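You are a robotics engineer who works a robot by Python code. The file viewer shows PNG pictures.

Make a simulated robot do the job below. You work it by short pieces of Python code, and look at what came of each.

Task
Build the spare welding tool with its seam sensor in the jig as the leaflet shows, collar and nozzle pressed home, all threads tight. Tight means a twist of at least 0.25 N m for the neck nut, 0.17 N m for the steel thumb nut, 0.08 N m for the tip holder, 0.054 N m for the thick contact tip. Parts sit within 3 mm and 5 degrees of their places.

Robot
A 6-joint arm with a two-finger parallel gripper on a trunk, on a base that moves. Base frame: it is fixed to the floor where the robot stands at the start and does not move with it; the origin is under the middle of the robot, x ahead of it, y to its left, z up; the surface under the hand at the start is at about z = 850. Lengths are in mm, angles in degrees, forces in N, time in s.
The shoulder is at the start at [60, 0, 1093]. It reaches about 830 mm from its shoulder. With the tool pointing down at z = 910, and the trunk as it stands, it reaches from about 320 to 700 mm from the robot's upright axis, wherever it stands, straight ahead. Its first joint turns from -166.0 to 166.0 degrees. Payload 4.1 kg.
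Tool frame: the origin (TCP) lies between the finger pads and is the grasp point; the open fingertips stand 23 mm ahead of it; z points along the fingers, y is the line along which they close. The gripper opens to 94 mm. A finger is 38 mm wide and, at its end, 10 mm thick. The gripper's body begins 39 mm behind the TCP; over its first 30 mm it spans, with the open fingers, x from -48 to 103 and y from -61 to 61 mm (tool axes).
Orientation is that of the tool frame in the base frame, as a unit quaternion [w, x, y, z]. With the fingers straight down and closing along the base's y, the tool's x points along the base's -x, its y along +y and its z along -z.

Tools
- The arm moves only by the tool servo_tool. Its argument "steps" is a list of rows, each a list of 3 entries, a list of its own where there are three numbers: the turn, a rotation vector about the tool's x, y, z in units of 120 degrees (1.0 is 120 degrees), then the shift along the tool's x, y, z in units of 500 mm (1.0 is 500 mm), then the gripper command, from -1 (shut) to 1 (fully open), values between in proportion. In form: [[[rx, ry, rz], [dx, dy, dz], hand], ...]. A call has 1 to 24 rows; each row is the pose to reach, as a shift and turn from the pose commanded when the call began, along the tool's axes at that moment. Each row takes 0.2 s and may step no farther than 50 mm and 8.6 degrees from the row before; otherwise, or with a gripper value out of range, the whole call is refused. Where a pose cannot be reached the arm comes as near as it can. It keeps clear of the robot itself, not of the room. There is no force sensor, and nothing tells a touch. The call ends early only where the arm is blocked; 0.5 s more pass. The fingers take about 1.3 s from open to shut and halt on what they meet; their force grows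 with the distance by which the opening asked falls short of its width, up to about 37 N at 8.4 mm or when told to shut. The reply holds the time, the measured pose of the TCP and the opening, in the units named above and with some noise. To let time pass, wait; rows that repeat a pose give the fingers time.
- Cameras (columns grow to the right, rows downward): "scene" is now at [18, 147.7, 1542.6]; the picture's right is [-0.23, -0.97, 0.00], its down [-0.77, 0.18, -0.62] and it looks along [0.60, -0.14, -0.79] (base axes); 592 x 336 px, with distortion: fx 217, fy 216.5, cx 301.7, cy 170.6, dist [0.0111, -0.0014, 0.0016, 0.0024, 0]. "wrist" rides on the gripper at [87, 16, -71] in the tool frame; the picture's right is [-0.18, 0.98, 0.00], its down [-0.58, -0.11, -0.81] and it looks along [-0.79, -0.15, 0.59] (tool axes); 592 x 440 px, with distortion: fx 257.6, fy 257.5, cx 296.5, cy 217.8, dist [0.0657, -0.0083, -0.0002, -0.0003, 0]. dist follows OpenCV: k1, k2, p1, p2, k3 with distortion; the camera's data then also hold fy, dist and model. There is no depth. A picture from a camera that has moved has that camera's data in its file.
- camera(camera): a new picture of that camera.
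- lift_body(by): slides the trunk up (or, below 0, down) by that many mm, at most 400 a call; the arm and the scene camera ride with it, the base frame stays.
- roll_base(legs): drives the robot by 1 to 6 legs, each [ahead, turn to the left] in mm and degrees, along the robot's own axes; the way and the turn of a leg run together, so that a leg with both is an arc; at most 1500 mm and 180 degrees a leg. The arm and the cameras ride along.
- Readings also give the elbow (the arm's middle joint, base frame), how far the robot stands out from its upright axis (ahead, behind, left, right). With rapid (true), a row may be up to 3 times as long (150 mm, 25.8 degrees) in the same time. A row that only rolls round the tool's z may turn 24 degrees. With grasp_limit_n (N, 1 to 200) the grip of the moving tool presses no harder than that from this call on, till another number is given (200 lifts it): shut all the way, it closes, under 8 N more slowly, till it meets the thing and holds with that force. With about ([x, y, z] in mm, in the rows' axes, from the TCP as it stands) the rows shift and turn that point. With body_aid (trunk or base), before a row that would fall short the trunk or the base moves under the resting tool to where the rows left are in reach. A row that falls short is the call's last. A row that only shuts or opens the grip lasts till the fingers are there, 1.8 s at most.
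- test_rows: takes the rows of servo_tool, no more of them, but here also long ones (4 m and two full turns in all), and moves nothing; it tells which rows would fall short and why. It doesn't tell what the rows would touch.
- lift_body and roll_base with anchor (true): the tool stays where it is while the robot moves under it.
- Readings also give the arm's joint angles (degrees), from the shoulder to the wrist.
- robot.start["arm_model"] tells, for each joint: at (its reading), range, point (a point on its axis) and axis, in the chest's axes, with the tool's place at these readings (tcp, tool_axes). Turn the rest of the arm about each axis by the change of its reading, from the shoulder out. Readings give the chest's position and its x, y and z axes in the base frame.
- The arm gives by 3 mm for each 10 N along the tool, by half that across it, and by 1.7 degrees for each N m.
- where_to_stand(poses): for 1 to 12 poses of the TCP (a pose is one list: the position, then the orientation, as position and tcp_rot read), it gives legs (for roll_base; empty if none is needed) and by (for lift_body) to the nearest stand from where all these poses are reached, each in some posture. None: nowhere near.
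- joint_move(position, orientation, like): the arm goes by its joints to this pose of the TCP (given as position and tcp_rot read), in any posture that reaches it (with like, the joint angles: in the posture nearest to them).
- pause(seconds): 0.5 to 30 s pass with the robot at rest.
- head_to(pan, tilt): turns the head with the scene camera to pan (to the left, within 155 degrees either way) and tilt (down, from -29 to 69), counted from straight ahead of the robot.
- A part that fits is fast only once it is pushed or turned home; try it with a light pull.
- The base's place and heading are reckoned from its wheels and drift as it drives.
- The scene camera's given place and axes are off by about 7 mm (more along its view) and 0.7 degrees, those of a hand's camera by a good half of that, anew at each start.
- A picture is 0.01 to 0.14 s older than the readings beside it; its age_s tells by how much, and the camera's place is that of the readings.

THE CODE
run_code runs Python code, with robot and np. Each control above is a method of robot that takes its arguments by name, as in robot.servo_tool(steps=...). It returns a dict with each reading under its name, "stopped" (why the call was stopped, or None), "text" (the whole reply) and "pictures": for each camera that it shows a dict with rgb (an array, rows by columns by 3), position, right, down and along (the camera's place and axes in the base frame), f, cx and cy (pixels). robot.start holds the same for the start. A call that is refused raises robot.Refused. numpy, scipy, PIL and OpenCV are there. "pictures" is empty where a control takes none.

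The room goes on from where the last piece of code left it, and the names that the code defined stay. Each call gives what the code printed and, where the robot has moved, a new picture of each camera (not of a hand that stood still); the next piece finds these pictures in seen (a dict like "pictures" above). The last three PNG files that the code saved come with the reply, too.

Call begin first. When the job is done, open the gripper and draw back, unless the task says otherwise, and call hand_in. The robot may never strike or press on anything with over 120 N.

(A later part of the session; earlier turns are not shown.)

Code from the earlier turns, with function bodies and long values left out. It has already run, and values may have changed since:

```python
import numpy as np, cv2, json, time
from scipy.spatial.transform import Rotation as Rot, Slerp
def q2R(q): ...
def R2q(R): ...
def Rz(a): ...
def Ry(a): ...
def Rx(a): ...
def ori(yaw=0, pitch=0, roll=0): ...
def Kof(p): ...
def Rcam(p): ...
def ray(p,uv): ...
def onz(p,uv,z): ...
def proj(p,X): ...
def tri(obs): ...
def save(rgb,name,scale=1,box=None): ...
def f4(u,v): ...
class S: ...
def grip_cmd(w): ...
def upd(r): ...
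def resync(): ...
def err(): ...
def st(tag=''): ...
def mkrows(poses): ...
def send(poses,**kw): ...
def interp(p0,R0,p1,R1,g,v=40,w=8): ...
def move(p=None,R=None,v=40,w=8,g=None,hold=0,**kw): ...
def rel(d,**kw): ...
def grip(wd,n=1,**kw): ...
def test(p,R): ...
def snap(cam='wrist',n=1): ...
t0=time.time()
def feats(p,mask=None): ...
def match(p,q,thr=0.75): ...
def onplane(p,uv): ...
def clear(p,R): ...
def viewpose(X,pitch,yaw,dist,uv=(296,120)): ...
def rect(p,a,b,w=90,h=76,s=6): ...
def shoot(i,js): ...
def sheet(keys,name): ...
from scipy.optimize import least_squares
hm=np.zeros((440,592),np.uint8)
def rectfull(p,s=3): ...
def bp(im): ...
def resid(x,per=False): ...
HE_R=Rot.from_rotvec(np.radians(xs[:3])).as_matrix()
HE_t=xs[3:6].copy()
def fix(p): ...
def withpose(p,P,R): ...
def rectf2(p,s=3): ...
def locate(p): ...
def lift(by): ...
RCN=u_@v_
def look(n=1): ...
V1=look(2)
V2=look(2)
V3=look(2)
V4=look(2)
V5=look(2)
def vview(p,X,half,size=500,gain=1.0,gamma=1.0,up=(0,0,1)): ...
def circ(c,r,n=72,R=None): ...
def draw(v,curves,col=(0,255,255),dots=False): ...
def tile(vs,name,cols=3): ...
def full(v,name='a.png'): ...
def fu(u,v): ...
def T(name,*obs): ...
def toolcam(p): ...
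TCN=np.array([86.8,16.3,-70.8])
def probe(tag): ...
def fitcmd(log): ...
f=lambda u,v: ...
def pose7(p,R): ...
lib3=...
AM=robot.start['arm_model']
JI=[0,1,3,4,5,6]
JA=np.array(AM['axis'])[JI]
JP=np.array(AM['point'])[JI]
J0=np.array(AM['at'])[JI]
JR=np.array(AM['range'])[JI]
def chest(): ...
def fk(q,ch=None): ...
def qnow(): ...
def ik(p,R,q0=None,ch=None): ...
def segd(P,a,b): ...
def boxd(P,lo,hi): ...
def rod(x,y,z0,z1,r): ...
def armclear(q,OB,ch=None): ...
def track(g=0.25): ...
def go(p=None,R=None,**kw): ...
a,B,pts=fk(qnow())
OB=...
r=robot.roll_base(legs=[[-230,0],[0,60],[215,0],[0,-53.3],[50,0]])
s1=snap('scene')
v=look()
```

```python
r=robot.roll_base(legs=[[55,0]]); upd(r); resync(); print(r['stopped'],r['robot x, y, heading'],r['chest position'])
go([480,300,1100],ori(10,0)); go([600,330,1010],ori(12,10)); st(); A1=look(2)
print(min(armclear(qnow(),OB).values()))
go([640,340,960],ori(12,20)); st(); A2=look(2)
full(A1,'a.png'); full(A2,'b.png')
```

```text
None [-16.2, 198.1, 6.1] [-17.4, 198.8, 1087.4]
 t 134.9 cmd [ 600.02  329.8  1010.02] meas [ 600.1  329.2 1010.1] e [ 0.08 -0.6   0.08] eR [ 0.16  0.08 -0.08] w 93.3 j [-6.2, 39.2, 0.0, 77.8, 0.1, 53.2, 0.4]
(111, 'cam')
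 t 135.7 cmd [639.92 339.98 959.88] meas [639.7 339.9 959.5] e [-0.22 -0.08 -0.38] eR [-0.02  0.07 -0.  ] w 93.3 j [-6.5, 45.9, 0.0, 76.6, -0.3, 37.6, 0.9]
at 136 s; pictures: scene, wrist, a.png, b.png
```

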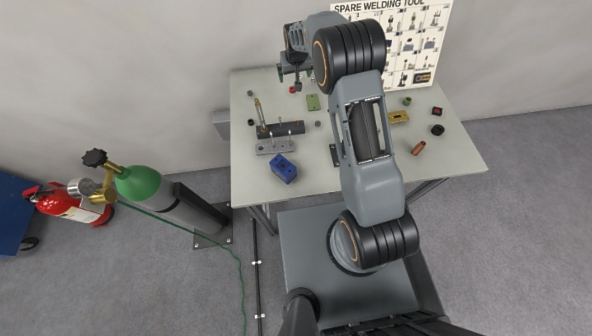

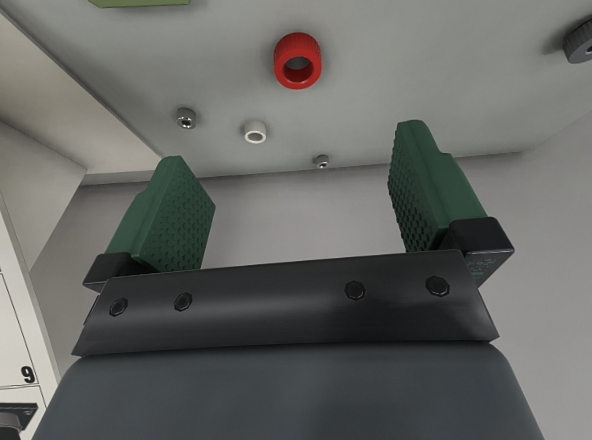

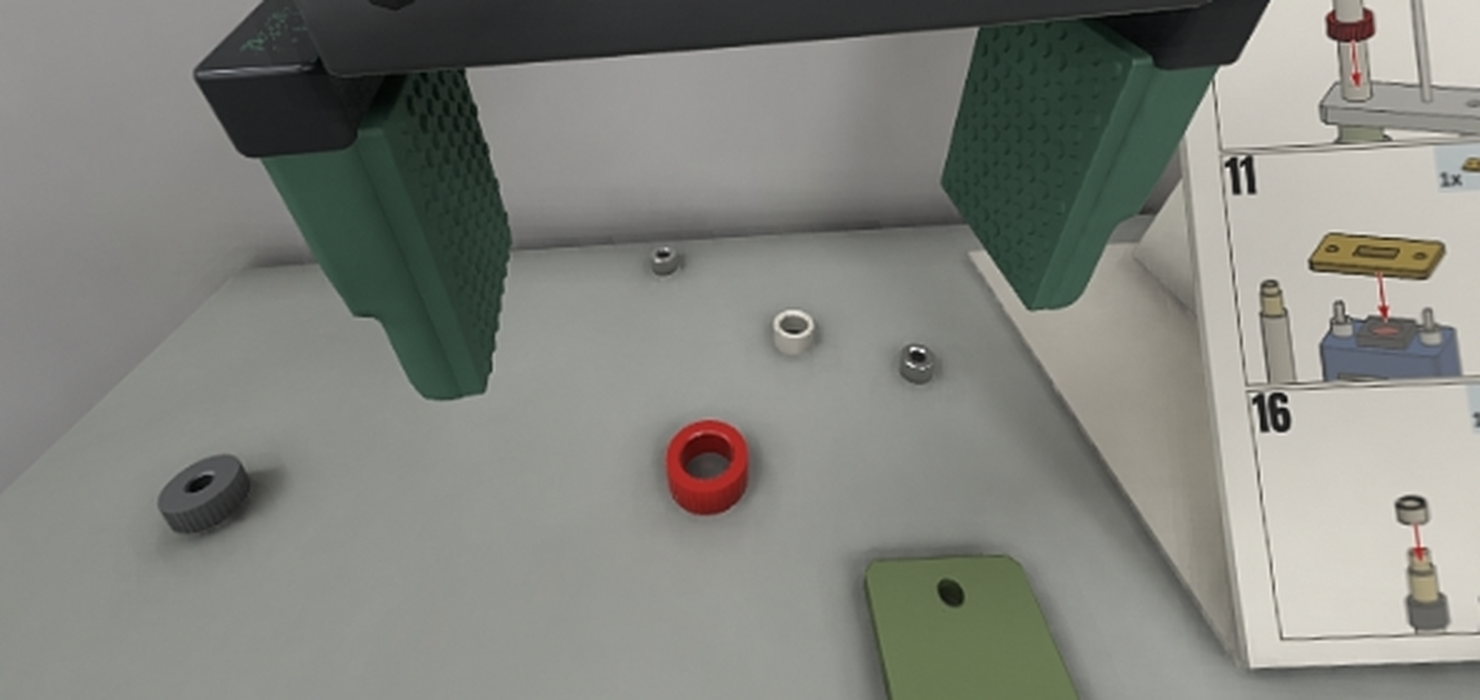

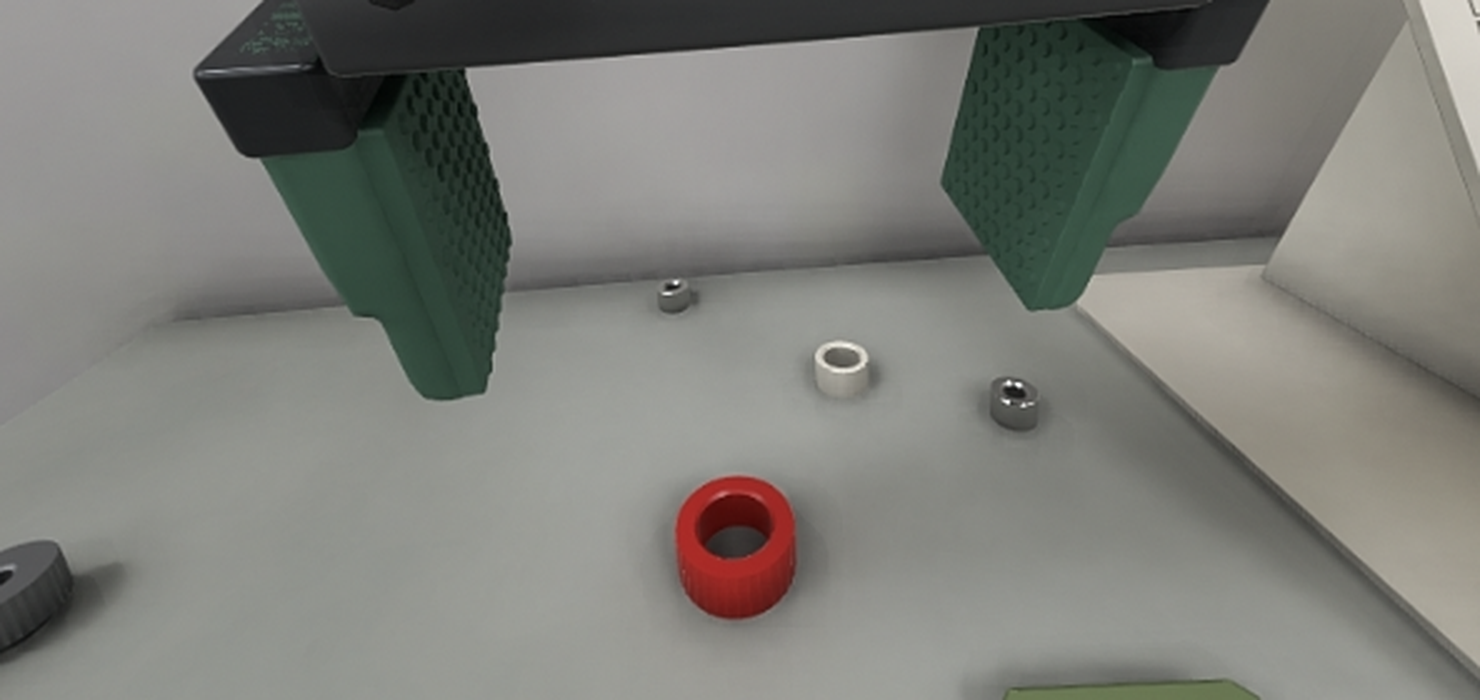

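```python
lib4=r'''
from scipy.ndimage import map_coordinates
S.stat=[]
def look(n=1,wc=0.0):
    p=snap(n=n); Rr=Rcam(p); Rg=Rr@RCN.T; pg=p['position']-Rg@TCN
    S.stat.append((S.mR.T@(p['position']-S.mp),Rot.from_matrix(RCN.T@S.mR.T@Rr).as_rotvec()))
    Rt=Rot.from_rotvec(0.4*Rot.from_matrix(S.mR@Rg.T).as_rotvec()).as_matrix()@Rg
    pt=(pg+S.mp+wc*S.p)/(2+wc)
    q=withpose(p,pt+Rt@(TCN+RCN@HE_t),Rt@RCN@HE_R); q['tp']=pt; q['tR']=Rt; q['w']=S.w
    return q
def toolcam(p):
    q=withpose(p,TCN+RCN@HE_t,RCN@HE_R); q['tp']=np.zeros(3); q['tR']=np.eye(3); return q
I3=np.eye(3)
def tube(c,z0,z1,r,ri=0,R=I3,r1=None,e='TBSI'): return dict(k='t',c=np.asarray(c,float),R=R,z0=z0,z1=z1,r0=r,r1=r if r1 is None else r1,ri=ri,e=e)
def box(c,hx,hy,z0,z1,R=I3,trim=2,e='TBV'): return dict(k='b',c=np.asarray(c,float),R=R,hx=hx,hy=hy,z0=z0,z1=z1,trim=trim,e=e)
def ring(c,z,r,R=I3): return dict(k='t',c=np.asarray(c,float),R=R,z0=z,z1=z,r0=r,r1=r,ri=0,e='T')
def inside(m,P,eps=0.2):
    L=(P-m['c'])@m['R']; ok=(L[...,2]>m['z0']+eps)&(L[...,2]<m['z1']-eps)
    if m['z1']<=m['z0']: return ok
    if m['k']=='t':
        r=np.hypot(L[...,0],L[...,1]); ro=m['r0']+(m['r1']-m['r0'])*(L[...,2]-m['z0'])/(m['z1']-m['z0'])
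        return ok&(r<ro-eps)&(r>m['ri']+eps if m['ri']>0 else True)
    return ok&(np.abs(L[...,0])<m['hx']-eps)&(np.abs(L[...,1])<m['hy']-eps)
NA=40;NL=12
TH=np.linspace(0,2*np.pi,NA,endpoint=False); CS=np.stack([np.cos(TH),np.sin(TH),0*TH],1); CT=np.stack([-np.sin(TH),np.cos(TH),0*TH],1); EZ=np.array([0,0,1.])
def edges(m,o):
    P=[];D=[]; s=(np.arange(NL)+.5)/NL
    def line(a,b):
        a=np.array(a,float);b=np.array(b,float); P.append(a+s[:,None]*(b-a)); D.append(np.tile((b-a)/max(1e-6,np.linalg.norm(b-a)),(NL,1)))
    if m['k']=='t':
        for ch,r,z in (('T',m['r1'],m['z1']),('B',m['r0'],m['z0']),('I',m['ri'],m['z1']),('J',m['ri'],m['z0'])):
            if ch in m['e'] and (ch in 'TB' or m['ri']>0): P.append(CS*r+EZ*z); D.append(CT)
        if 'S' in m['e']:
            l=(o-m['c'])@m['R']; a=np.arctan2(l[1],l[0]); k=(m['r1']-m['r0'])/(m['z1']-m['z0']); b=np.arccos(np.clip((m['r0']+k*(l[2]-m['z0']))/np.hypot(l[0],l[1]),-1,1))
            for t in (a+b,a-b):
                u=np.array([np.cos(t),np.sin(t),0]); line(u*m['r0']+EZ*m['z0'],u*m['r1']+EZ*m['z1'])
    else:
        hx,hy,t=m['hx'],m['hy'],m['trim']
        for ch,z in (('T',m['z1']),('B',m['z0'])):
            if ch in m['e']:
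                for g in (-1,1): line([-hx+t,g*hy,z],[hx-t,g*hy,z]); line([g*hx,-hy+t,z],[g*hx,hy-t,z])
        if 'V' in m['e']:
            for g in (-1,1):
                for h in (-1,1): line([g*hx,h*hy,m['z0']],[g*hx,h*hy,m['z1']])
    if not P: return np.zeros((0,3)),np.zeros((0,3))
    return np.vstack(P)@m['R'].T+m['c'],np.vstack(D)@m['R'].T
def alledges(ms,o):
    E=[edges(m,o) for m in ms]; return np.vstack([e[0] for e in E]),np.vstack([e[1] for e in E])
def handprims(v):
    w=v['w']/2; out=[]
    for g in (-1,1):
        out.append(box(v['tp']+v['tR']@[0,g*(w+5),0],19.6,5.6,-30,23.4,v['tR'])); out.append(box(v['tp']+v['tR']@[0,g*(w+7),0],19.6,7.6,-30,1,v['tR'])); out.append(box(v['tp']+v['tR']@[0,g*(w+9.5),0],24,7.5,-45,-28,v['tR']))
    out.append(box(v['tp']+v['tR']@[-14,0,0],48,70,-110,-43,v['tR']))
    return out
TS=np.r_[np.arange(0.8,12,0.4),np.arange(12,260,1.5)]
def visible(v,P,occ):
    d=v['position']-P; L=np.linalg.norm(d,axis=1); d=d/L[:,None]
    Q=P[:,None]+d[:,None]*np.minimum(TS[None,:],L[:,None]-35)[...,None]; vis=np.ones(len(P),bool)
    for m in occ+handprims(v): vis&=~inside(m,Q).any(1)
    uv=proj(v,P); c=(P-v['position'])@Rcam(v)
    return vis&(uv[:,0]>3)&(uv[:,0]<588)&(uv[:,1]>3)&(uv[:,1]<436)&(c[:,2]>10)&(np.hypot(c[:,0],c[:,1])<1.5*c[:,2])
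def measure(v,P,D,win):
    uv=proj(v,P); t=proj(v,P+0.05*D)-uv; t/=np.linalg.norm(t,axis=1)[:,None]+1e-9; n=np.stack([-t[:,1],t[:,0]],1)
    s=np.arange(-win-0.75,win+0.76,0.125)
    if 'spl' not in v:
        from scipy.ndimage import spline_filter
        v['spl']=[spline_filter(np.asarray(v['rgb'][...,k],float)) for k in range(3)]
    prof=0
    for k in (-0.7,0,0.7):
        Q=uv[:,None]+n[:,None]*s[None,:,None]+k*t[:,None]
        prof=prof+np.stack([map_coordinates(c,[Q[...,1],Q[...,0]],order=3,prefilter=False,mode='nearest') for c in v['spl']],-1)/3
    g=np.linalg.norm(prof[:,8:]-prof[:,:-8],axis=2); sm=s[4:-4]
    pk=np.zeros_like(g,bool); pk[:,1:-1]=(g[:,1:-1]>=g[:,:-2])&(g[:,1:-1]>=g[:,2:])
    sc=np.where(pk,g**0.7*np.exp(-0.5*(sm/(0.8*win))**2),0); i=sc.argmax(1); G=g[np.arange(len(g)),i]*(sc.max(1)>0)
    return uv+n*sm[i][:,None],n,np.clip((G-4)/25,0,1)
def fit(model,x0,vs,free=None,occ=None,wins=(4,2.5,1.5,1.2),prior=None,shift=0.0,quiet=False):
    x=dict(x0); free=list(x0) if free is None else free.split() if isinstance(free,str) else free
    nf=len(free); sh=np.zeros((len(vs),3))
    for win in wins:
        ms=model(**x); M=[]
        for k,v in enumerate(vs):
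            P,D=alledges(ms,v['position']); P=P+sh[k]; oc=[dict(m,c=m['c']+sh[k]) for m in ms]+(occ(v) if callable(occ) else (occ or []))
            vis=visible(v,P,oc); U,N,W=measure(v,P[vis],D[vis],win) if vis.any() else (np.zeros((0,2)),np.zeros((0,2)),np.zeros(0)); M.append((vis,U,N,W))
        def f(z):
            ms=model(**{**x,**dict(zip(free,z[:nf]))}); out=[]; s3=z[nf:].reshape(-1,3) if shift else sh
            for k,(v,(vis,U,N,W)) in enumerate(zip(vs,M)):
                P=alledges(ms,v['position'])[0][vis]+s3[k]; out.append(((proj(v,P)-U)*N).sum(1)*np.sqrt(W))
            if prior:
                for kk,(m0,sd) in prior.items():
                    if kk in free: out.append(np.full(16,(z[free.index(kk)]-m0)/sd*0.25))
            if shift: out.append(np.tile(s3.ravel()/shift*0.25,16))
            return np.concatenate(out)
        z0=np.r_[[x[k] for k in free],sh.ravel() if shift else []]
        r=least_squares(f,z0,loss='soft_l1' if win>2 else 'cauchy',f_scale=0.4,diff_step=None,max_nfev=25)
        x.update(dict(zip(free,map(float,r.x[:nf]))))
        if shift: sh=r.x[nf:].reshape(-1,3)
    n=[int((m[3]>0.1).sum()) for m in M]
    if not quiet: print({k:round(x[k],2) for k in free},'n',n,'mad',round(float(np.median(np.abs(r.fun[r.fun!=0]))),2),*(['sh',sh.round(1).tolist()] if shift else []))
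    S.sh=sh
    return x
def over(v,ms,X,half,size=500,occ=None,sh=0,gain=1.2,gamma=0.85,up=(0,0,1)):
    P,D=alledges(ms,v['position']); P=P+sh; vis=visible(v,P,[dict(m,c=m['c']+sh) for m in ms]+(occ or []))
    return draw(vview(v,X,half,size,gain,gamma,up),[P[vis]] if vis.any() else [],dots=True)
def mring(x,y,z,h,r,ri): return [tube([x,y,z],0,h,r,ri,e='TBSIJ')]
'''
open('lib4.py','w').write(lib4); exec(lib4)
go([690,340,935],ori(20,20)); A3=look(2,1)
go([640,380,945],ori(-25,12)); A4=look(2,1)
go([620,330,945],ori(45,0)); A5=look(2,1); st()
for nm,a,b in (('red',(707,452),(736,515)),('white',(794,321),(842,355)),('sp2',(917,357),(1014,388)),('sp1',(664,255),(674,286))): T(nm,(A1,a),(A2,b))
print(min(armclear(qnow(),OB).values()))
full(A3,'a.png');full(A4,'b.png');full(A5,'c.png')
```

```text
t 140.3 cmd [620.23 329.95 944.6 ] meas [620.9 329.8 943.4] e [ 0.67 -0.15 -1.2 ] eR [-0.05 -0.11  0.33] w 93.3 j [-5.9, 54.1, 0.0, 62.5, -0.1, 63.2, -33.2]
red [662.55 350.68 862.01] [0.  0.1]
white [742.18 315.15 852.37] [0.2 0.2]
sp2 [710.91 264.92 860.9 ] [0.1 0.1]
sp1 [788.8  383.99 857.73] [0.  0.1]
(114, 'body')
at 140 s; pictures: scene, wrist, a.png, b.png, c.png
```

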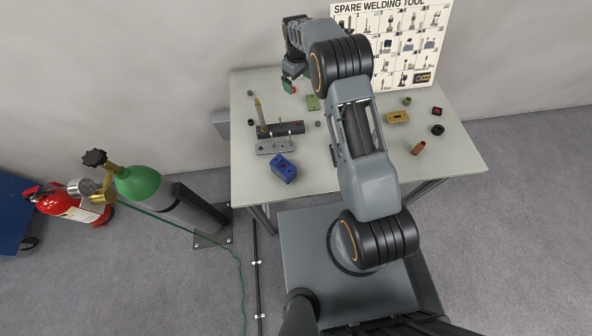

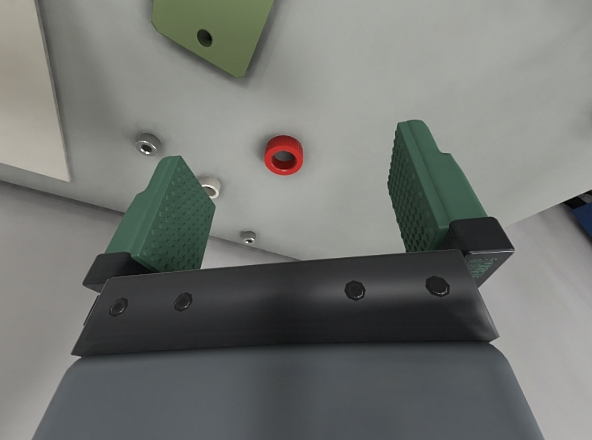

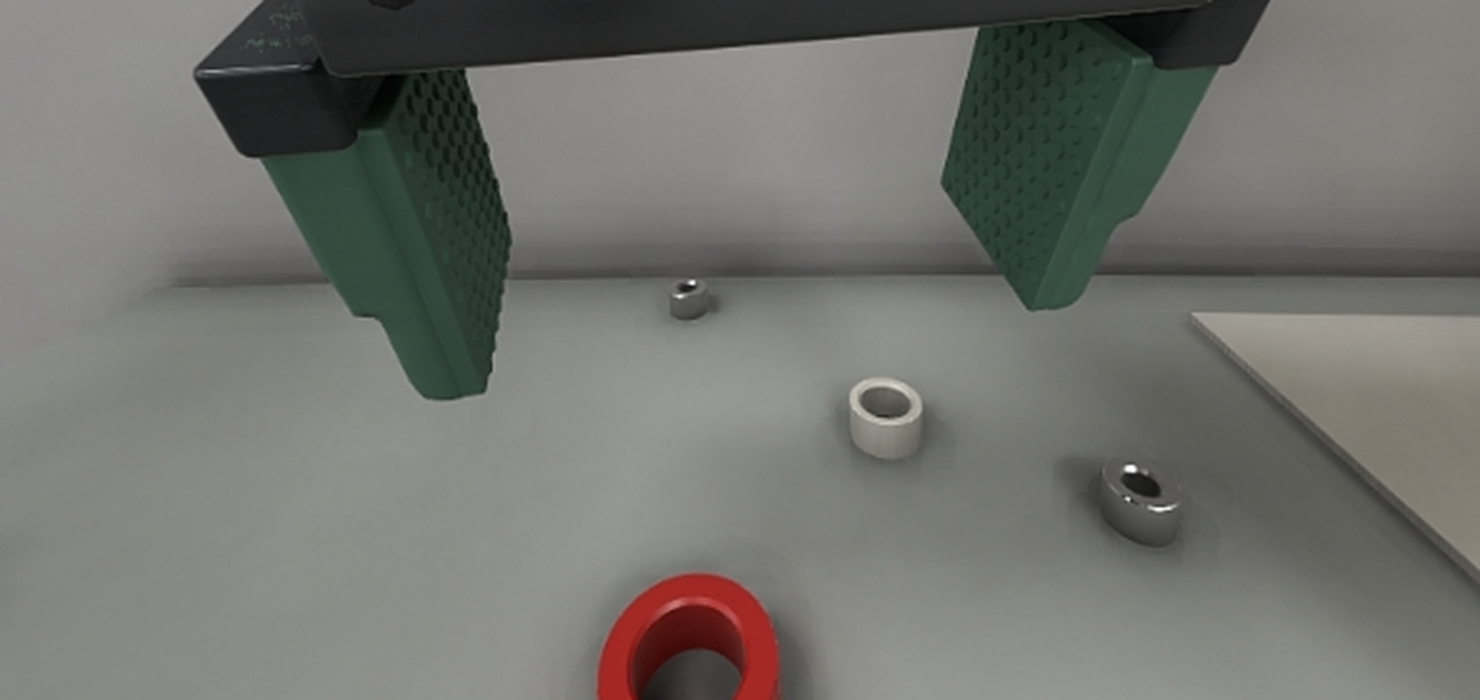

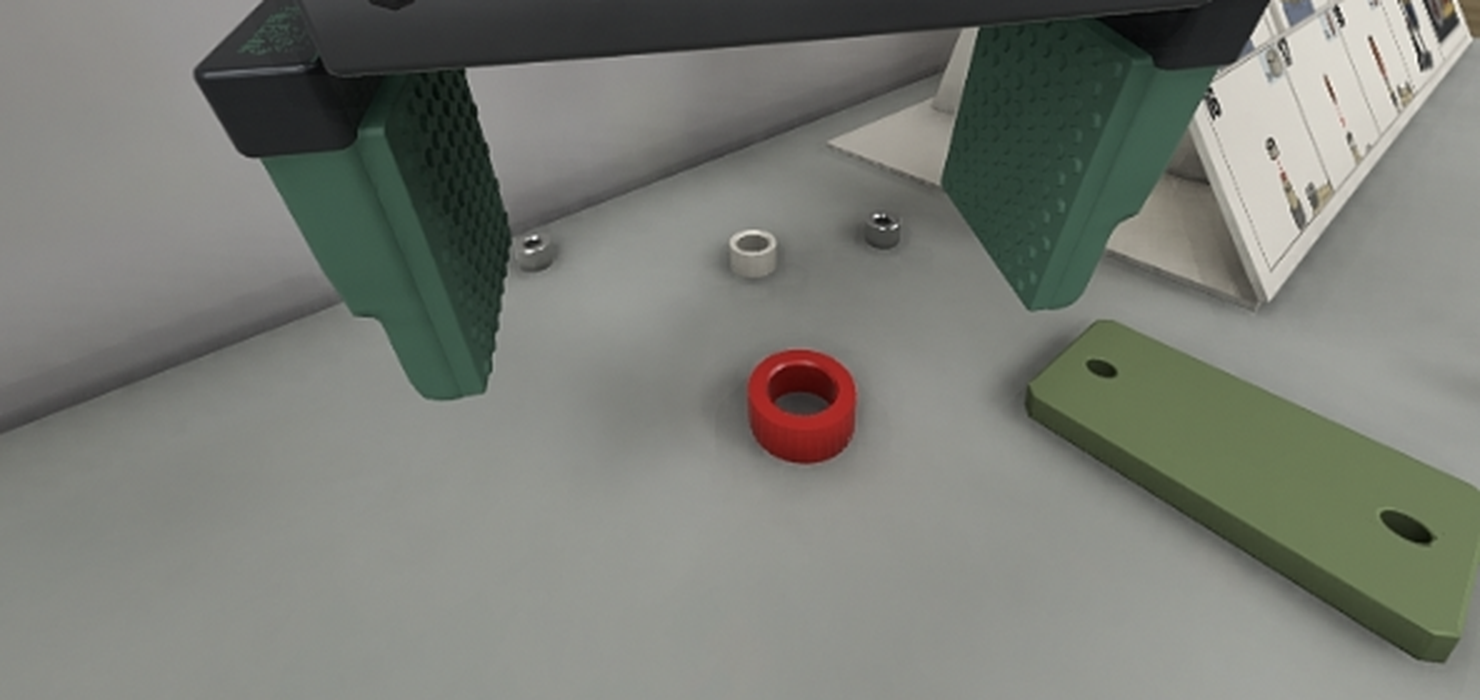

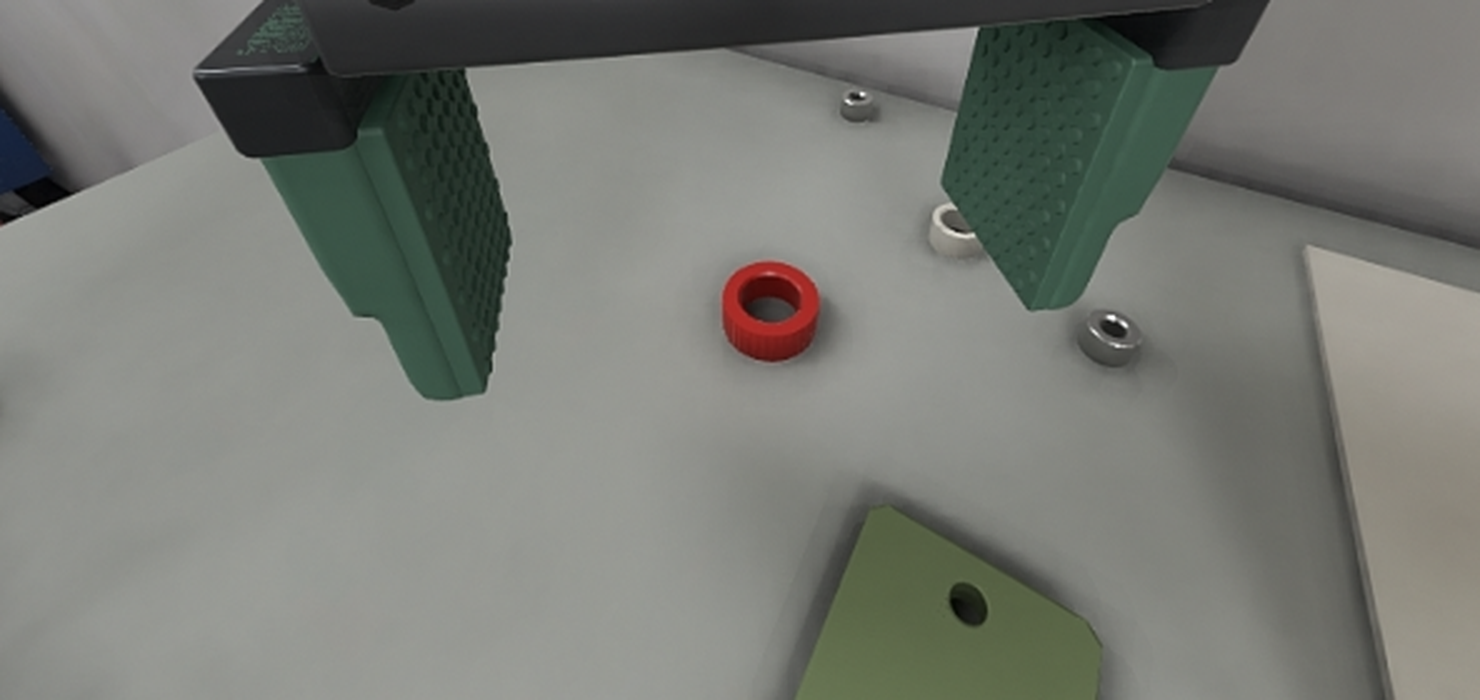

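```python
AV=[A1,A2,A3,A4,A5]
X0={}
X0['red']=T('red',(A1,(707,452)),(A2,(736,515)),(A4,(801,387)),(A5,(770,293)))
X0['white']=T('white',(A1,(794,321)),(A2,(842,355)),(A3,(885,402)),(A4,(753,241)))
X0['sp2']=T('sp2',(A1,(917,357)),(A2,(1014,388)),(A3,(1139,483)),(A4,(882,220)),(A5,(1113,326)))
X0['sp1']=T('sp1',(A1,(664,255)),(A2,(674,286)),(A3,(688,286)),(A4,(533,243)),(A5,(857,97)))
PT={}; vs=[]
for nm,h,r,ri in (('red',13,14,9),('white',10,8.5,6),('sp2',8,6.5,3.2),('sp1',8,6.5,3.2)):
    X=X0[nm]; t0=time.time()
    x=fit(mring,dict(x=X[0],y=X[1],z=X[2]-h,h=h,r=r,ri=ri),AV,shift=0.5); PT[nm]=x
    for k in (1,3,4): vs.append(over(AV[k],mring(**x),[x['x'],x['y'],x['z']+h/2],r*1.8,400,sh=S.sh[k]))
print(time.time()-t0)
tile(vs,'a.png',4)
```

```text
red [661.77 350.46 862.69] [0.3 0.2 0.8 0.4]
white [730.53 315.95 861.32] [1.  1.  0.3 0.3]
sp2 [712.51 264.2  859.92] [0.5 0.3 1.2 0.2 1. ]
sp1 [786.08 383.15 859.92] [0.3 0.6 1.3 0.4 0.3]
Traceback (most recent call last):
  File "code25", line 11, in <module>
    x=fit(mring,dict(x=X[0],y=X[1],z=X[2]-h,h=h,r=r,ri=ri),AV,shift=0.5); PT[nm]=x
KeyError: 'w'
at 140 s; pictures: none, as the robot has not moved
```

```python
for v in (A1,A2,V1,V2,V3,V4,V5):
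    v['tR']=v['raw_R']@RCN.T; v['tp']=v['raw_position']-v['tR']@TCN; v['w']=93.5
PT={}; vs=[]
for nm,h,r,ri in (('red',13,14,9),('white',10,8.5,6),('sp2',8,6.5,3.2),('sp1',8,6.5,3.2)):
    X=X0[nm]; t0=time.time()
    x=fit(mring,dict(x=X[0],y=X[1],z=X[2]-h,h=h,r=r,ri=ri),AV,shift=0.5); PT[nm]=x
    for k in (1,3,4): vs.append(over(AV[k],mring(**x),[x['x'],x['y'],x['z']+h/2],r*1.8,400,sh=S.sh[k]))
print(time.time()-t0)
tile(vs,'a.png',4)
```

```text
{'x': 661.63, 'y': 350.56, 'z': 851.03, 'h': 10.55, 'r': 14.83, 'ri': 9.31} n [140, 140, 77, 136, 138] mad 0.18 sh [[0.1, 0.3, 0.0], [-1.0, 0.5, -0.3], [0.6, 0.1, 0.2], [-0.0, -0.4, 0.2], [-0.0, -0.6, -0.1]]
{'x': 731.0, 'y': 315.96, 'z': 850.77, 'h': 9.64, 'r': 8.96, 'ri': 6.28} n [132, 126, 131, 127, 82] mad 0.15 sh [[0.1, 0.2, 0.1], [-0.3, 0.5, -0.8], [0.2, 0.0, 0.4], [-0.1, -0.2, 0.0], [-0.0, -0.5, -0.1]]
{'x': 712.45, 'y': 264.07, 'z': 850.61, 'h': 8.99, 'r': 6.87, 'ri': 3.31} n [126, 124, 106, 123, 123] mad 0.12 sh [[0.1, 0.2, 0.1], [-0.2, 0.3, -0.9], [0.4, 0.1, 0.3], [-0.2, -0.2, 0.0], [-0.1, -0.6, 0.0]]
{'x': 786.09, 'y': 383.78, 'z': 850.57, 'h': 9.09, 'r': 6.56, 'ri': 3.16} n [124, 126, 118, 109, 118] mad 0.16 sh [[0.1, 0.3, 0.3], [-0.4, 0.4, -0.6], [0.3, -0.1, 0.5], [-0.1, -0.3, -0.1], [0.0, -0.3, -0.1]]
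2.0489375591278076
at 140 s; pictures: a.png
```

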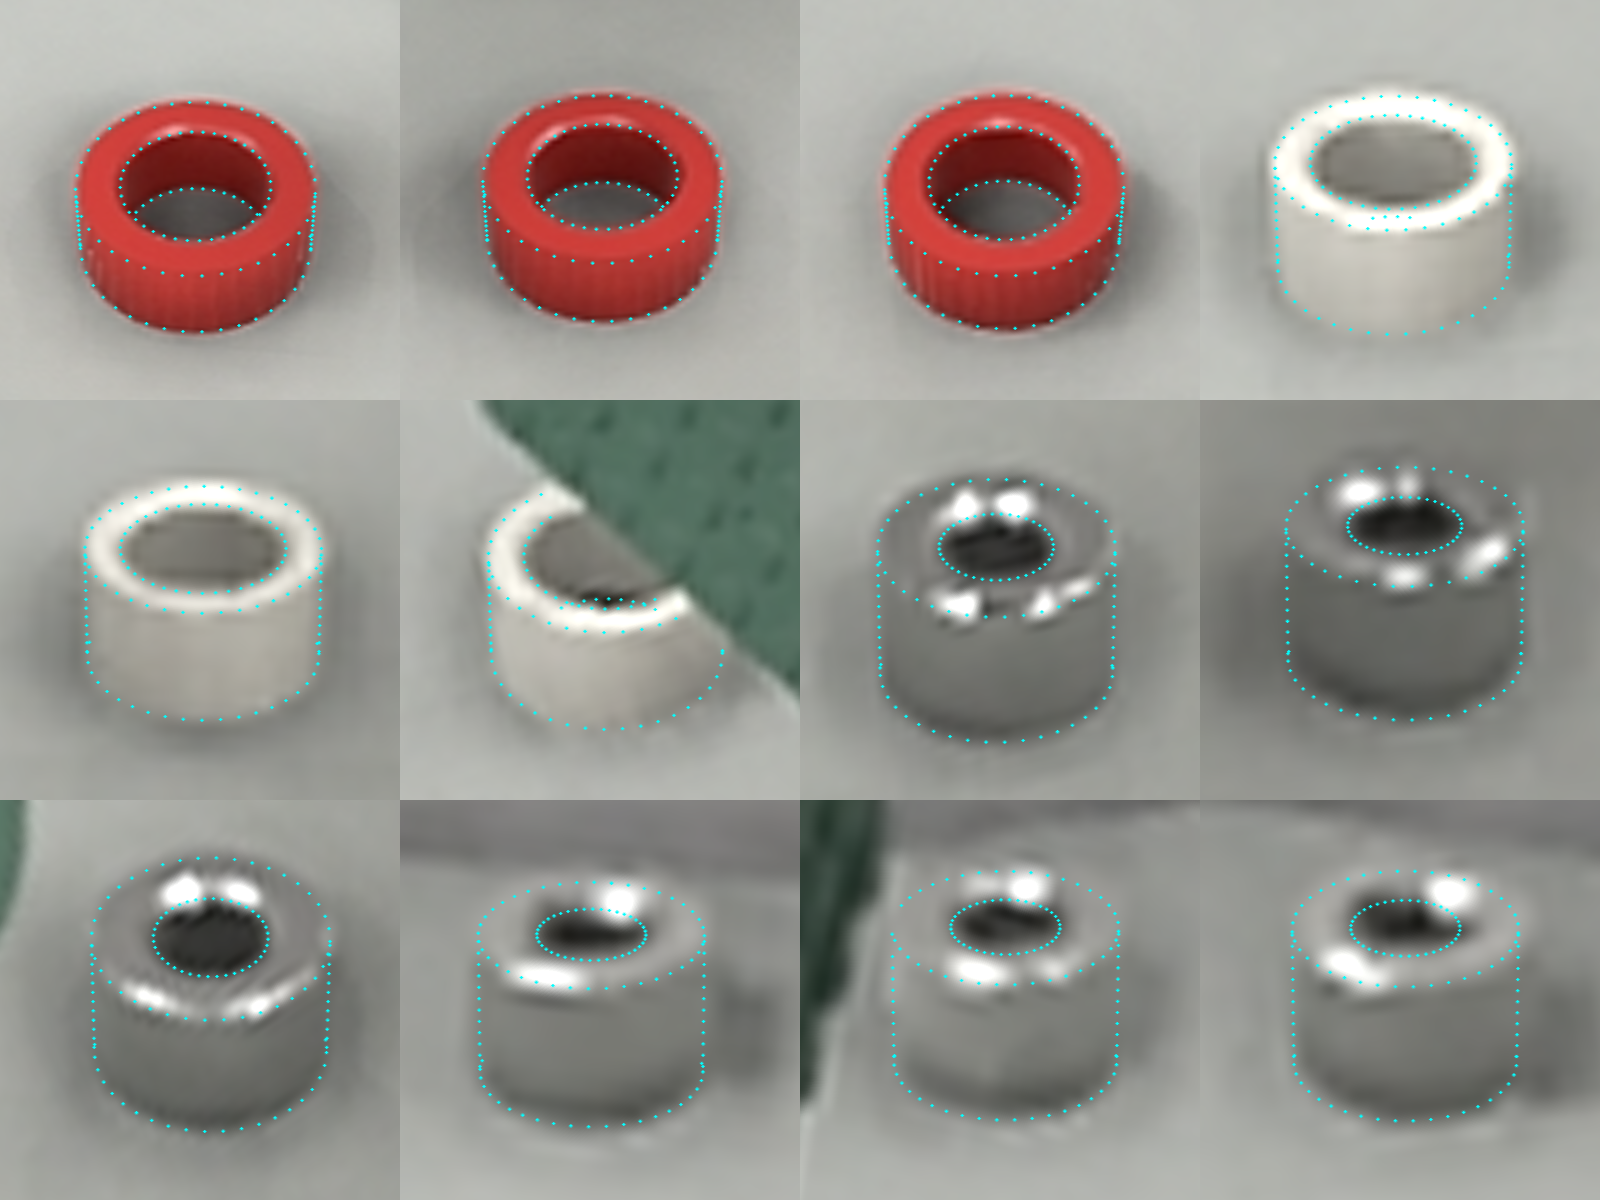

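```python
ZT=850.5
print('table back edge',onz(A3,fu(688,279),ZT),onz(A3,fu(1000,276),ZT),onz(A5,fu(900,97),ZT))
OB={'neck':rod(452,457,882,1029,12),'post':rod(357,101,860,978,11),'sock':rod(347,177,860,938,28),'liner':rod(458,396,880,935,4),'stud':rod(390,365,860,951,3),'stud1':rod(383,425,860,951,3)}
def cornerpose(x,y,zlow,yaw,pitch,fwd=1.0):
    R=ori(yaw,pitch); u=Rz(yaw)@[1,0,0]
    c=np.array([x,y,zlow])-u*fwd
    return c-R@np.array([19 if pitch>=0 else -19,0,23.]),R
x=PT['sp1']
for pit in (36,38,40,42):
    p,R=cornerpose(x['x'],x['y'],ZT+1.5,13.5,pit); q,e=ik(p,R,np.array([-7,60,50,0,30,0.])); print(pit,p,q,round(e,1),test(p,R),'cam z',(p+R@[103,16,-52])[2])
```

```text
table back edge [810.98 390.16 850.5 ] [823.   269.83 850.5 ] [812.79 371.96 850.5 ]
36 [786.92 383.98 881.78] [-7.3  89.02 12.79 -0.   40.7   0.01] 9.6 would fall short: row 1 (row 1: the arm is stretched; short by 25.0 mm and 6.0 degrees; no clear posture reaches the last pose from here; it does with the base 100.0 mm ahead and 0.0 to the left; with body_aid the robot looks for a place from which the rows are in reach) cam z 863.3023133855534
38 [785.91 383.73 881.82] [-7.3  89.26 12.79 -0.   39.19  0.01] 4.9 would fall short: row 1 (row 1: the arm is stretched; short by 14.0 mm and 3.0 degrees; no clear posture reaches the last pose from here; it does with the base 100.0 mm ahead and 0.0 to the left; with body_aid the robot looks for a place from which the rows are in reach) cam z 859.3852425931489
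40 [784.89 383.49 881.83] [-7.3  89.52 12.79 -0.   37.63  0.01] 0.4 every row is in reach cam z 855.4591740202541
42 [783.88 383.25 881.81] [-7.3  82.72 26.67 -0.01 28.6   0.01] 0.0 every row is in reach cam z 851.5288909766605
at 140 s; pictures: scene, wrist
```

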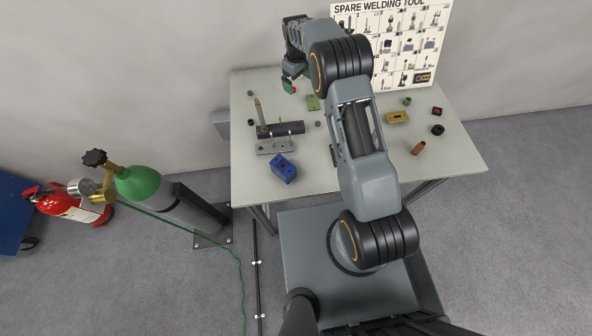

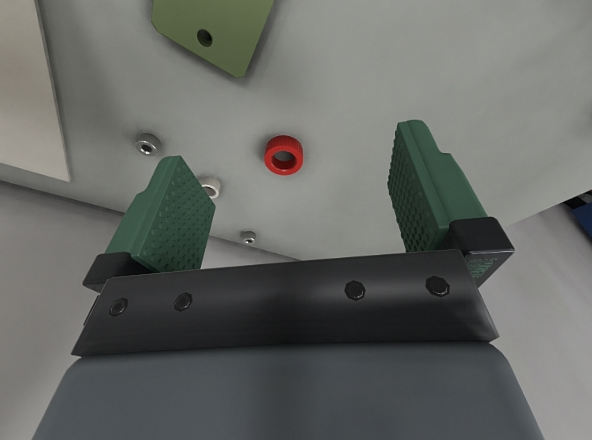

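```python
go([560,330,1100],ori(10,0)); go([420,60,1150],ori(0,0))
upd(robot.head_to(pan=35,tilt=69)); s2=snap('scene',2)
save(s2,'a.png',2.5)
print('wall/floor',onz(s1,f(430,418),0),onz(s1,f(570,401),0),onz(s1,f(100,452),0))
go([330,330,1150],ori(90,0)); B1=look(); full(B1,'b.png')
go([330,230,1150],ori(150,0)); B2=look(); full(B2,'c.png'); st()
```

```text
wall/floor [ 720.34 1308.97    0.  ] [750.89 878.73   0.  ] [ 673.87 2275.58    0.  ]
 t 150.4 cmd [ 330.02  229.82 1149.58] meas [ 330.1  229.3 1148.3] e [ 0.08 -0.52 -1.28] eR [ 0.25 -0.07 -0.01] w 93.3 j [1.8, -14.2, 0.0, 122.5, 0.3, 71.6, -145.7]
at 150 s; pictures: scene, wrist, a.png, b.png, c.png
```

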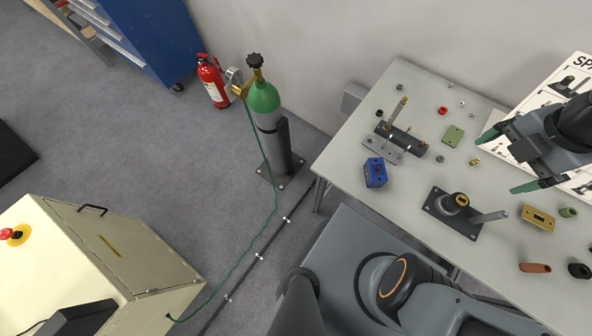

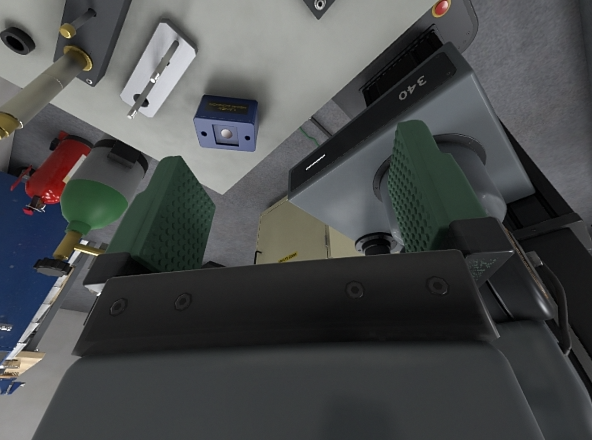

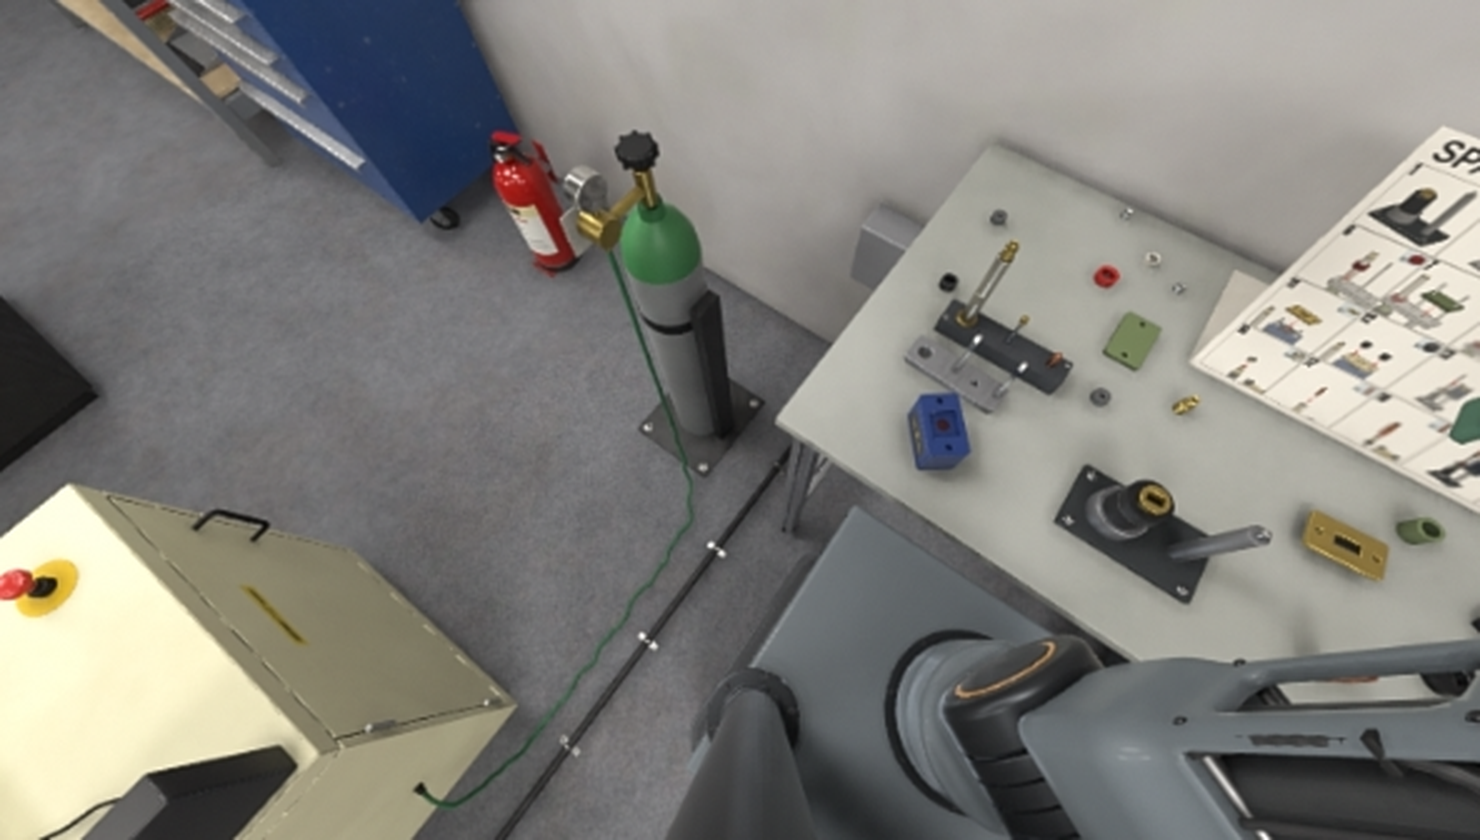

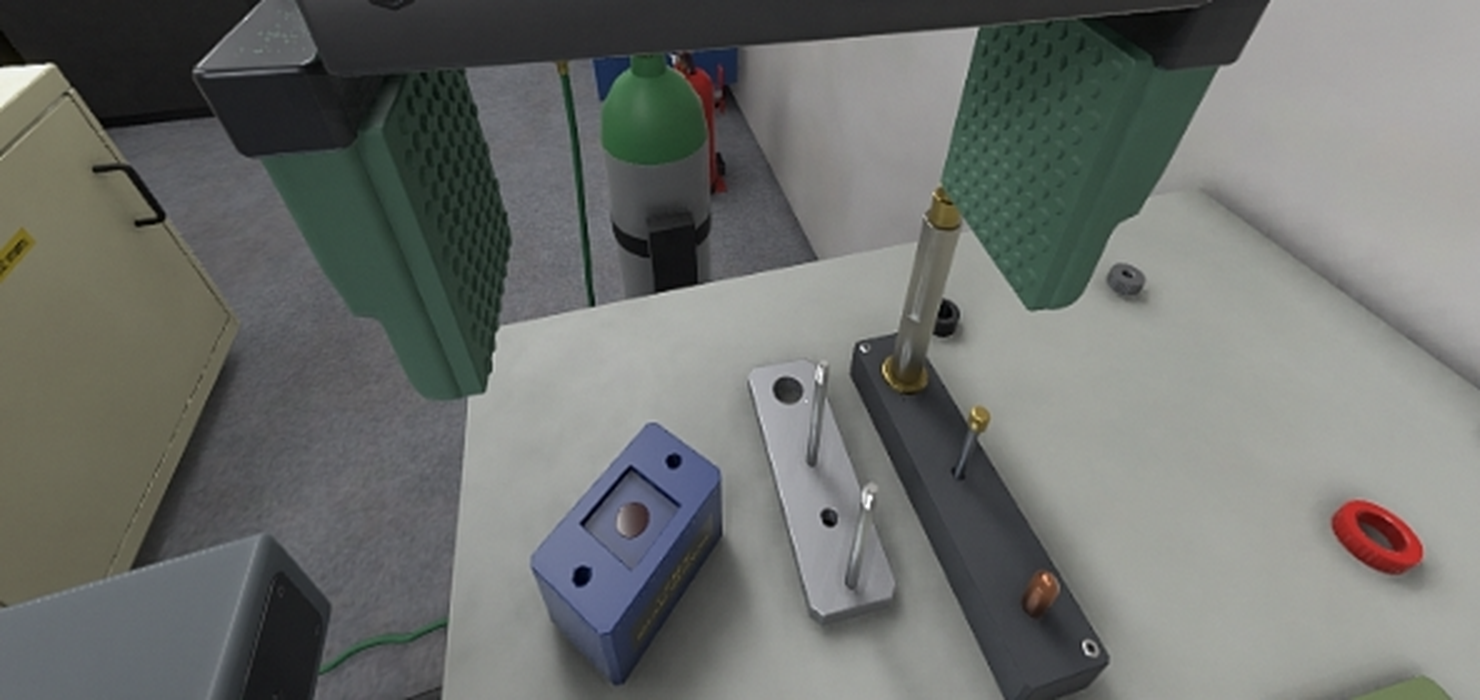

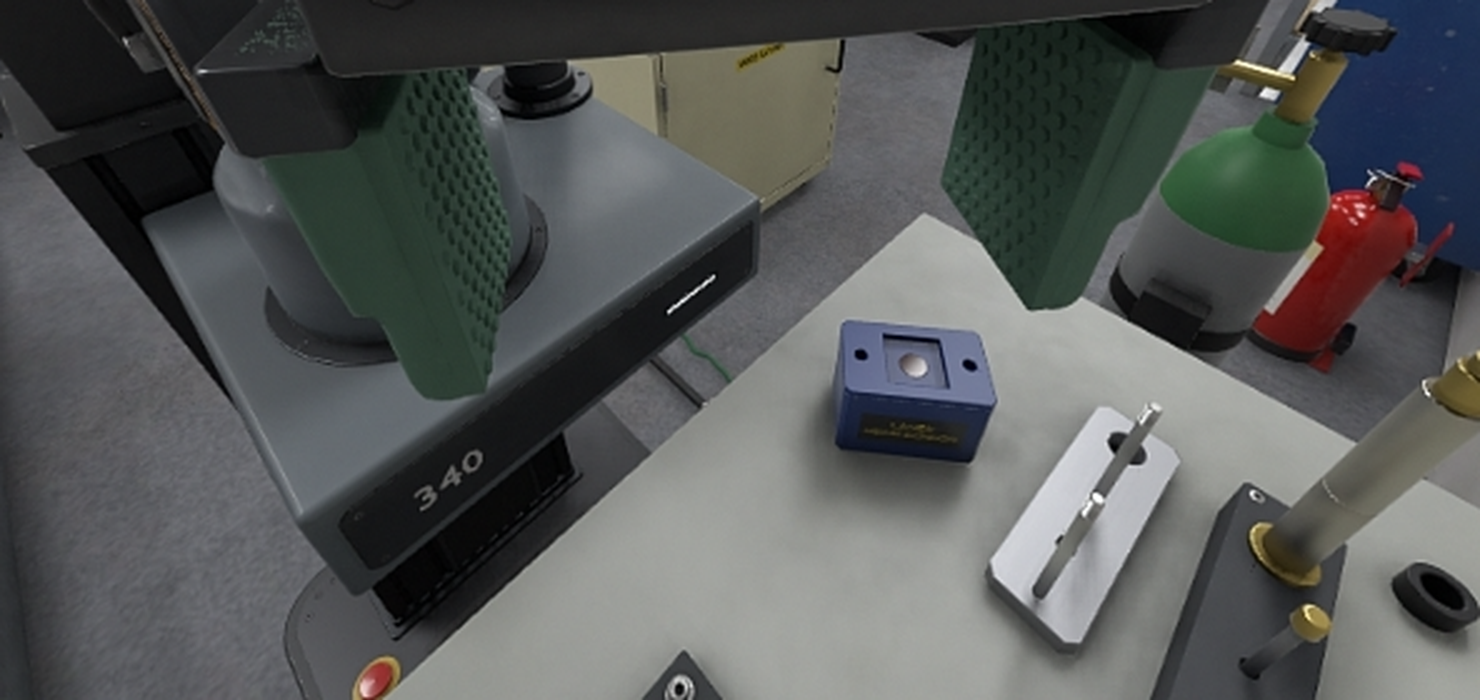

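```python
c=T('shelf corner',(B1,(265,535)),(B2,(757,198)))
print('shelf right',onz(B2,fu(303,520),c[2]),'ring front',onz(B2,fu(380,362),c[2]+3),onz(B2,fu(547,245),c[2]+3),onz(B2,fu(266,300),c[2]+3))
print('edge',onz(B1,fu(468,400),ZT),onz(B1,fu(445,690),ZT),onz(B2,fu(922,214),ZT),onz(B2,fu(400,695),ZT))
print('wall',onz(B1,fu(815,258),0),onz(B1,fu(760,145),0),onz(s2,f(828,340),0),onz(s2,f(705,268),0))
print('back edge',onz(B1,fu(1200,190),ZT),onz(B1,fu(1470,378),ZT))
print('leg',onz(s2,f(787,530),0),'base',onz(s2,f(808,555),150),onz(s2,f(695,740),150))
```

```text
shelf corner [137.82 409.98 919.78] [0.3 0.1]
shelf right [170.92 118.19 919.78] ring front [111.74 166.   922.78] [ 88.24 272.27 922.78] [ 26.01 130.99 922.78]
edge [187.45 508.75 850.5 ] [201.6  363.84 850.5 ] [183.53 559.95 850.5 ] [227.29 121.82 850.5 ]
wall [ 724.53 1383.67    0.  ] [ 686.24 1904.44    0.  ] [772.64 806.15   0.  ] [ 719.25 1293.94    0.  ]
back edge [790.22 614.29 850.5 ] [812.91 423.2  850.5 ]
leg [219.74 515.27   0.  ] base [179.57 425.1  150.  ] [-294.09  361.53  150.  ]
at 150 s; pictures: none, as the robot has not moved
```

```python
nw=Rz(6.4)@[1,0,0]; tw=Rz(6.4)@[0,1,0]; s0=np.array([PT['sp1']['x'],PT['sp1']['y'],ZT])
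def wallrect(v,d):
    A,B=np.meshgrid(np.arange(-120,160,1.),np.arange(25,130,1.)); X=s0+nw*d+A[...,None]*tw+B[...,None]*EZ
    uv=proj(v,X).astype(np.float32); g=v['rgb'].mean(2).astype(np.float32)
    m=cv2.remap(255-hm,uv[...,0],uv[...,1],cv2.INTER_NEAREST)>0; im=cv2.remap(g,uv[...,0],uv[...,1],cv2.INTER_LINEAR)
    mf=m.astype(np.float32); G=lambda s:cv2.GaussianBlur(im*mf,(0,0),s)/(cv2.GaussianBlur(mf,(0,0),s)+1e-6)
    return G(2)-G(6),cv2.erode(m.astype(np.uint8),np.ones((15,15)))>0
for d in range(15,75,5):
    Wv=[wallrect(v,d) for v in AV]; cs=[]
    for i,j in ((0,2),(1,3),(2,3),(2,4),(3,4),(0,3)):
        m=Wv[i][1]&Wv[j][1]; cs.append(np.corrcoef(Wv[i][0][m],Wv[j][0][m])[0,1] if m.sum()>300 else np.nan)
    print(d,np.array(cs))
go([420,260,1150],ori(10,0))
r=robot.roll_base(legs=[[42,0]]); upd(r); resync(); print(r['stopped'],r['robot x, y, heading'],r['chest position'])
```

```text
15 [0.9  0.92 0.85  nan  nan 0.92]
20 [0.87 0.91 0.8   nan  nan 0.9 ]
25 [0.84 0.9  0.79  nan  nan 0.88]
30 [0.83 0.89 0.81  nan  nan 0.86]
35 [0.83 0.9  0.79  nan  nan 0.87]
40 [0.8  0.91 0.74  nan  nan 0.91]
45 [0.75 0.89 0.67  nan  nan 0.9 ]
50 [0.68 0.84 0.58  nan  nan 0.86]
55 [0.58 0.76 0.38  nan  nan 0.76]
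60 [0.42 0.61 0.05  nan  nan 0.68]
65 [ 0.23  0.44 -0.03   nan   nan  0.57]
70 [0.15 0.49 0.11  nan  nan 0.53]
None [22.0, 205.9, 6.4] [21.2, 204.5, 1086.2]
at 156 s; pictures: scene, wrist
```

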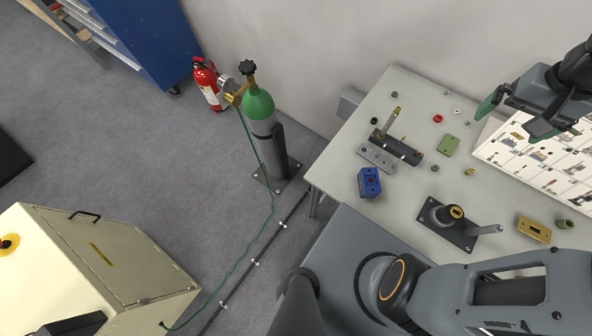

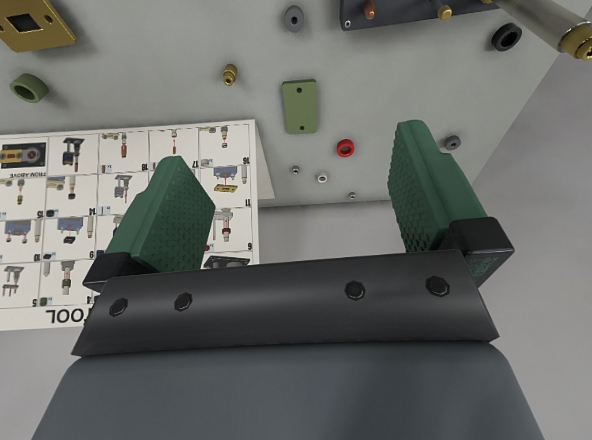

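```python
def refit(nm,vs,model=mring,free='x y',wins=(10,6,3,1.5,1.2),**kw):
    PT[nm]=fit(model,PT[nm],vs,free,wins=wins,**kw); return PT[nm]
for k in ('red','white','sp1','sp2'):
    PT[k]['h']+=PT[k]['z']-ZT; PT[k]['z']=ZT
grip(55)
go([600,330,1060],ori(10,0)); go([655,350,930],ori(10,0)); v=look(1,1); st()
vs=[]
for k in ('red',):
    x=refit(k,[v]); vs.append(over(v,mring(**x),[x['x'],x['y'],ZT+5],25,400))
x=PT['red']; go([x['x'],x['y'],ZT+23+14],v=15); v=look(1,1); x=refit('red',[v]); vs.append(over(v,mring(**x),[x['x'],x['y'],ZT+5],40,400))
print('in tool',v['tR'].T@(np.array([x['x'],x['y'],ZT])-v['tp']))
tile(vs,'a.png')
```

```text
t 159.6 cmd [654.85 350.1  930.02] meas [654.4 350.4 930.1] e [-0.45  0.3   0.08] eR [-0.09  0.08 -0.01] w 55.3 j [-7.5, 54.8, 0.0, 63.8, -0.1, 61.7, 3.8]
{'x': 662.45, 'y': 350.86} n [138] mad 0.2
{'x': 661.82, 'y': 351.2} n [130] mad 0.28
in tool [ 0.31  0.65 37.05]
at 161 s; pictures: scene, wrist, a.png
```

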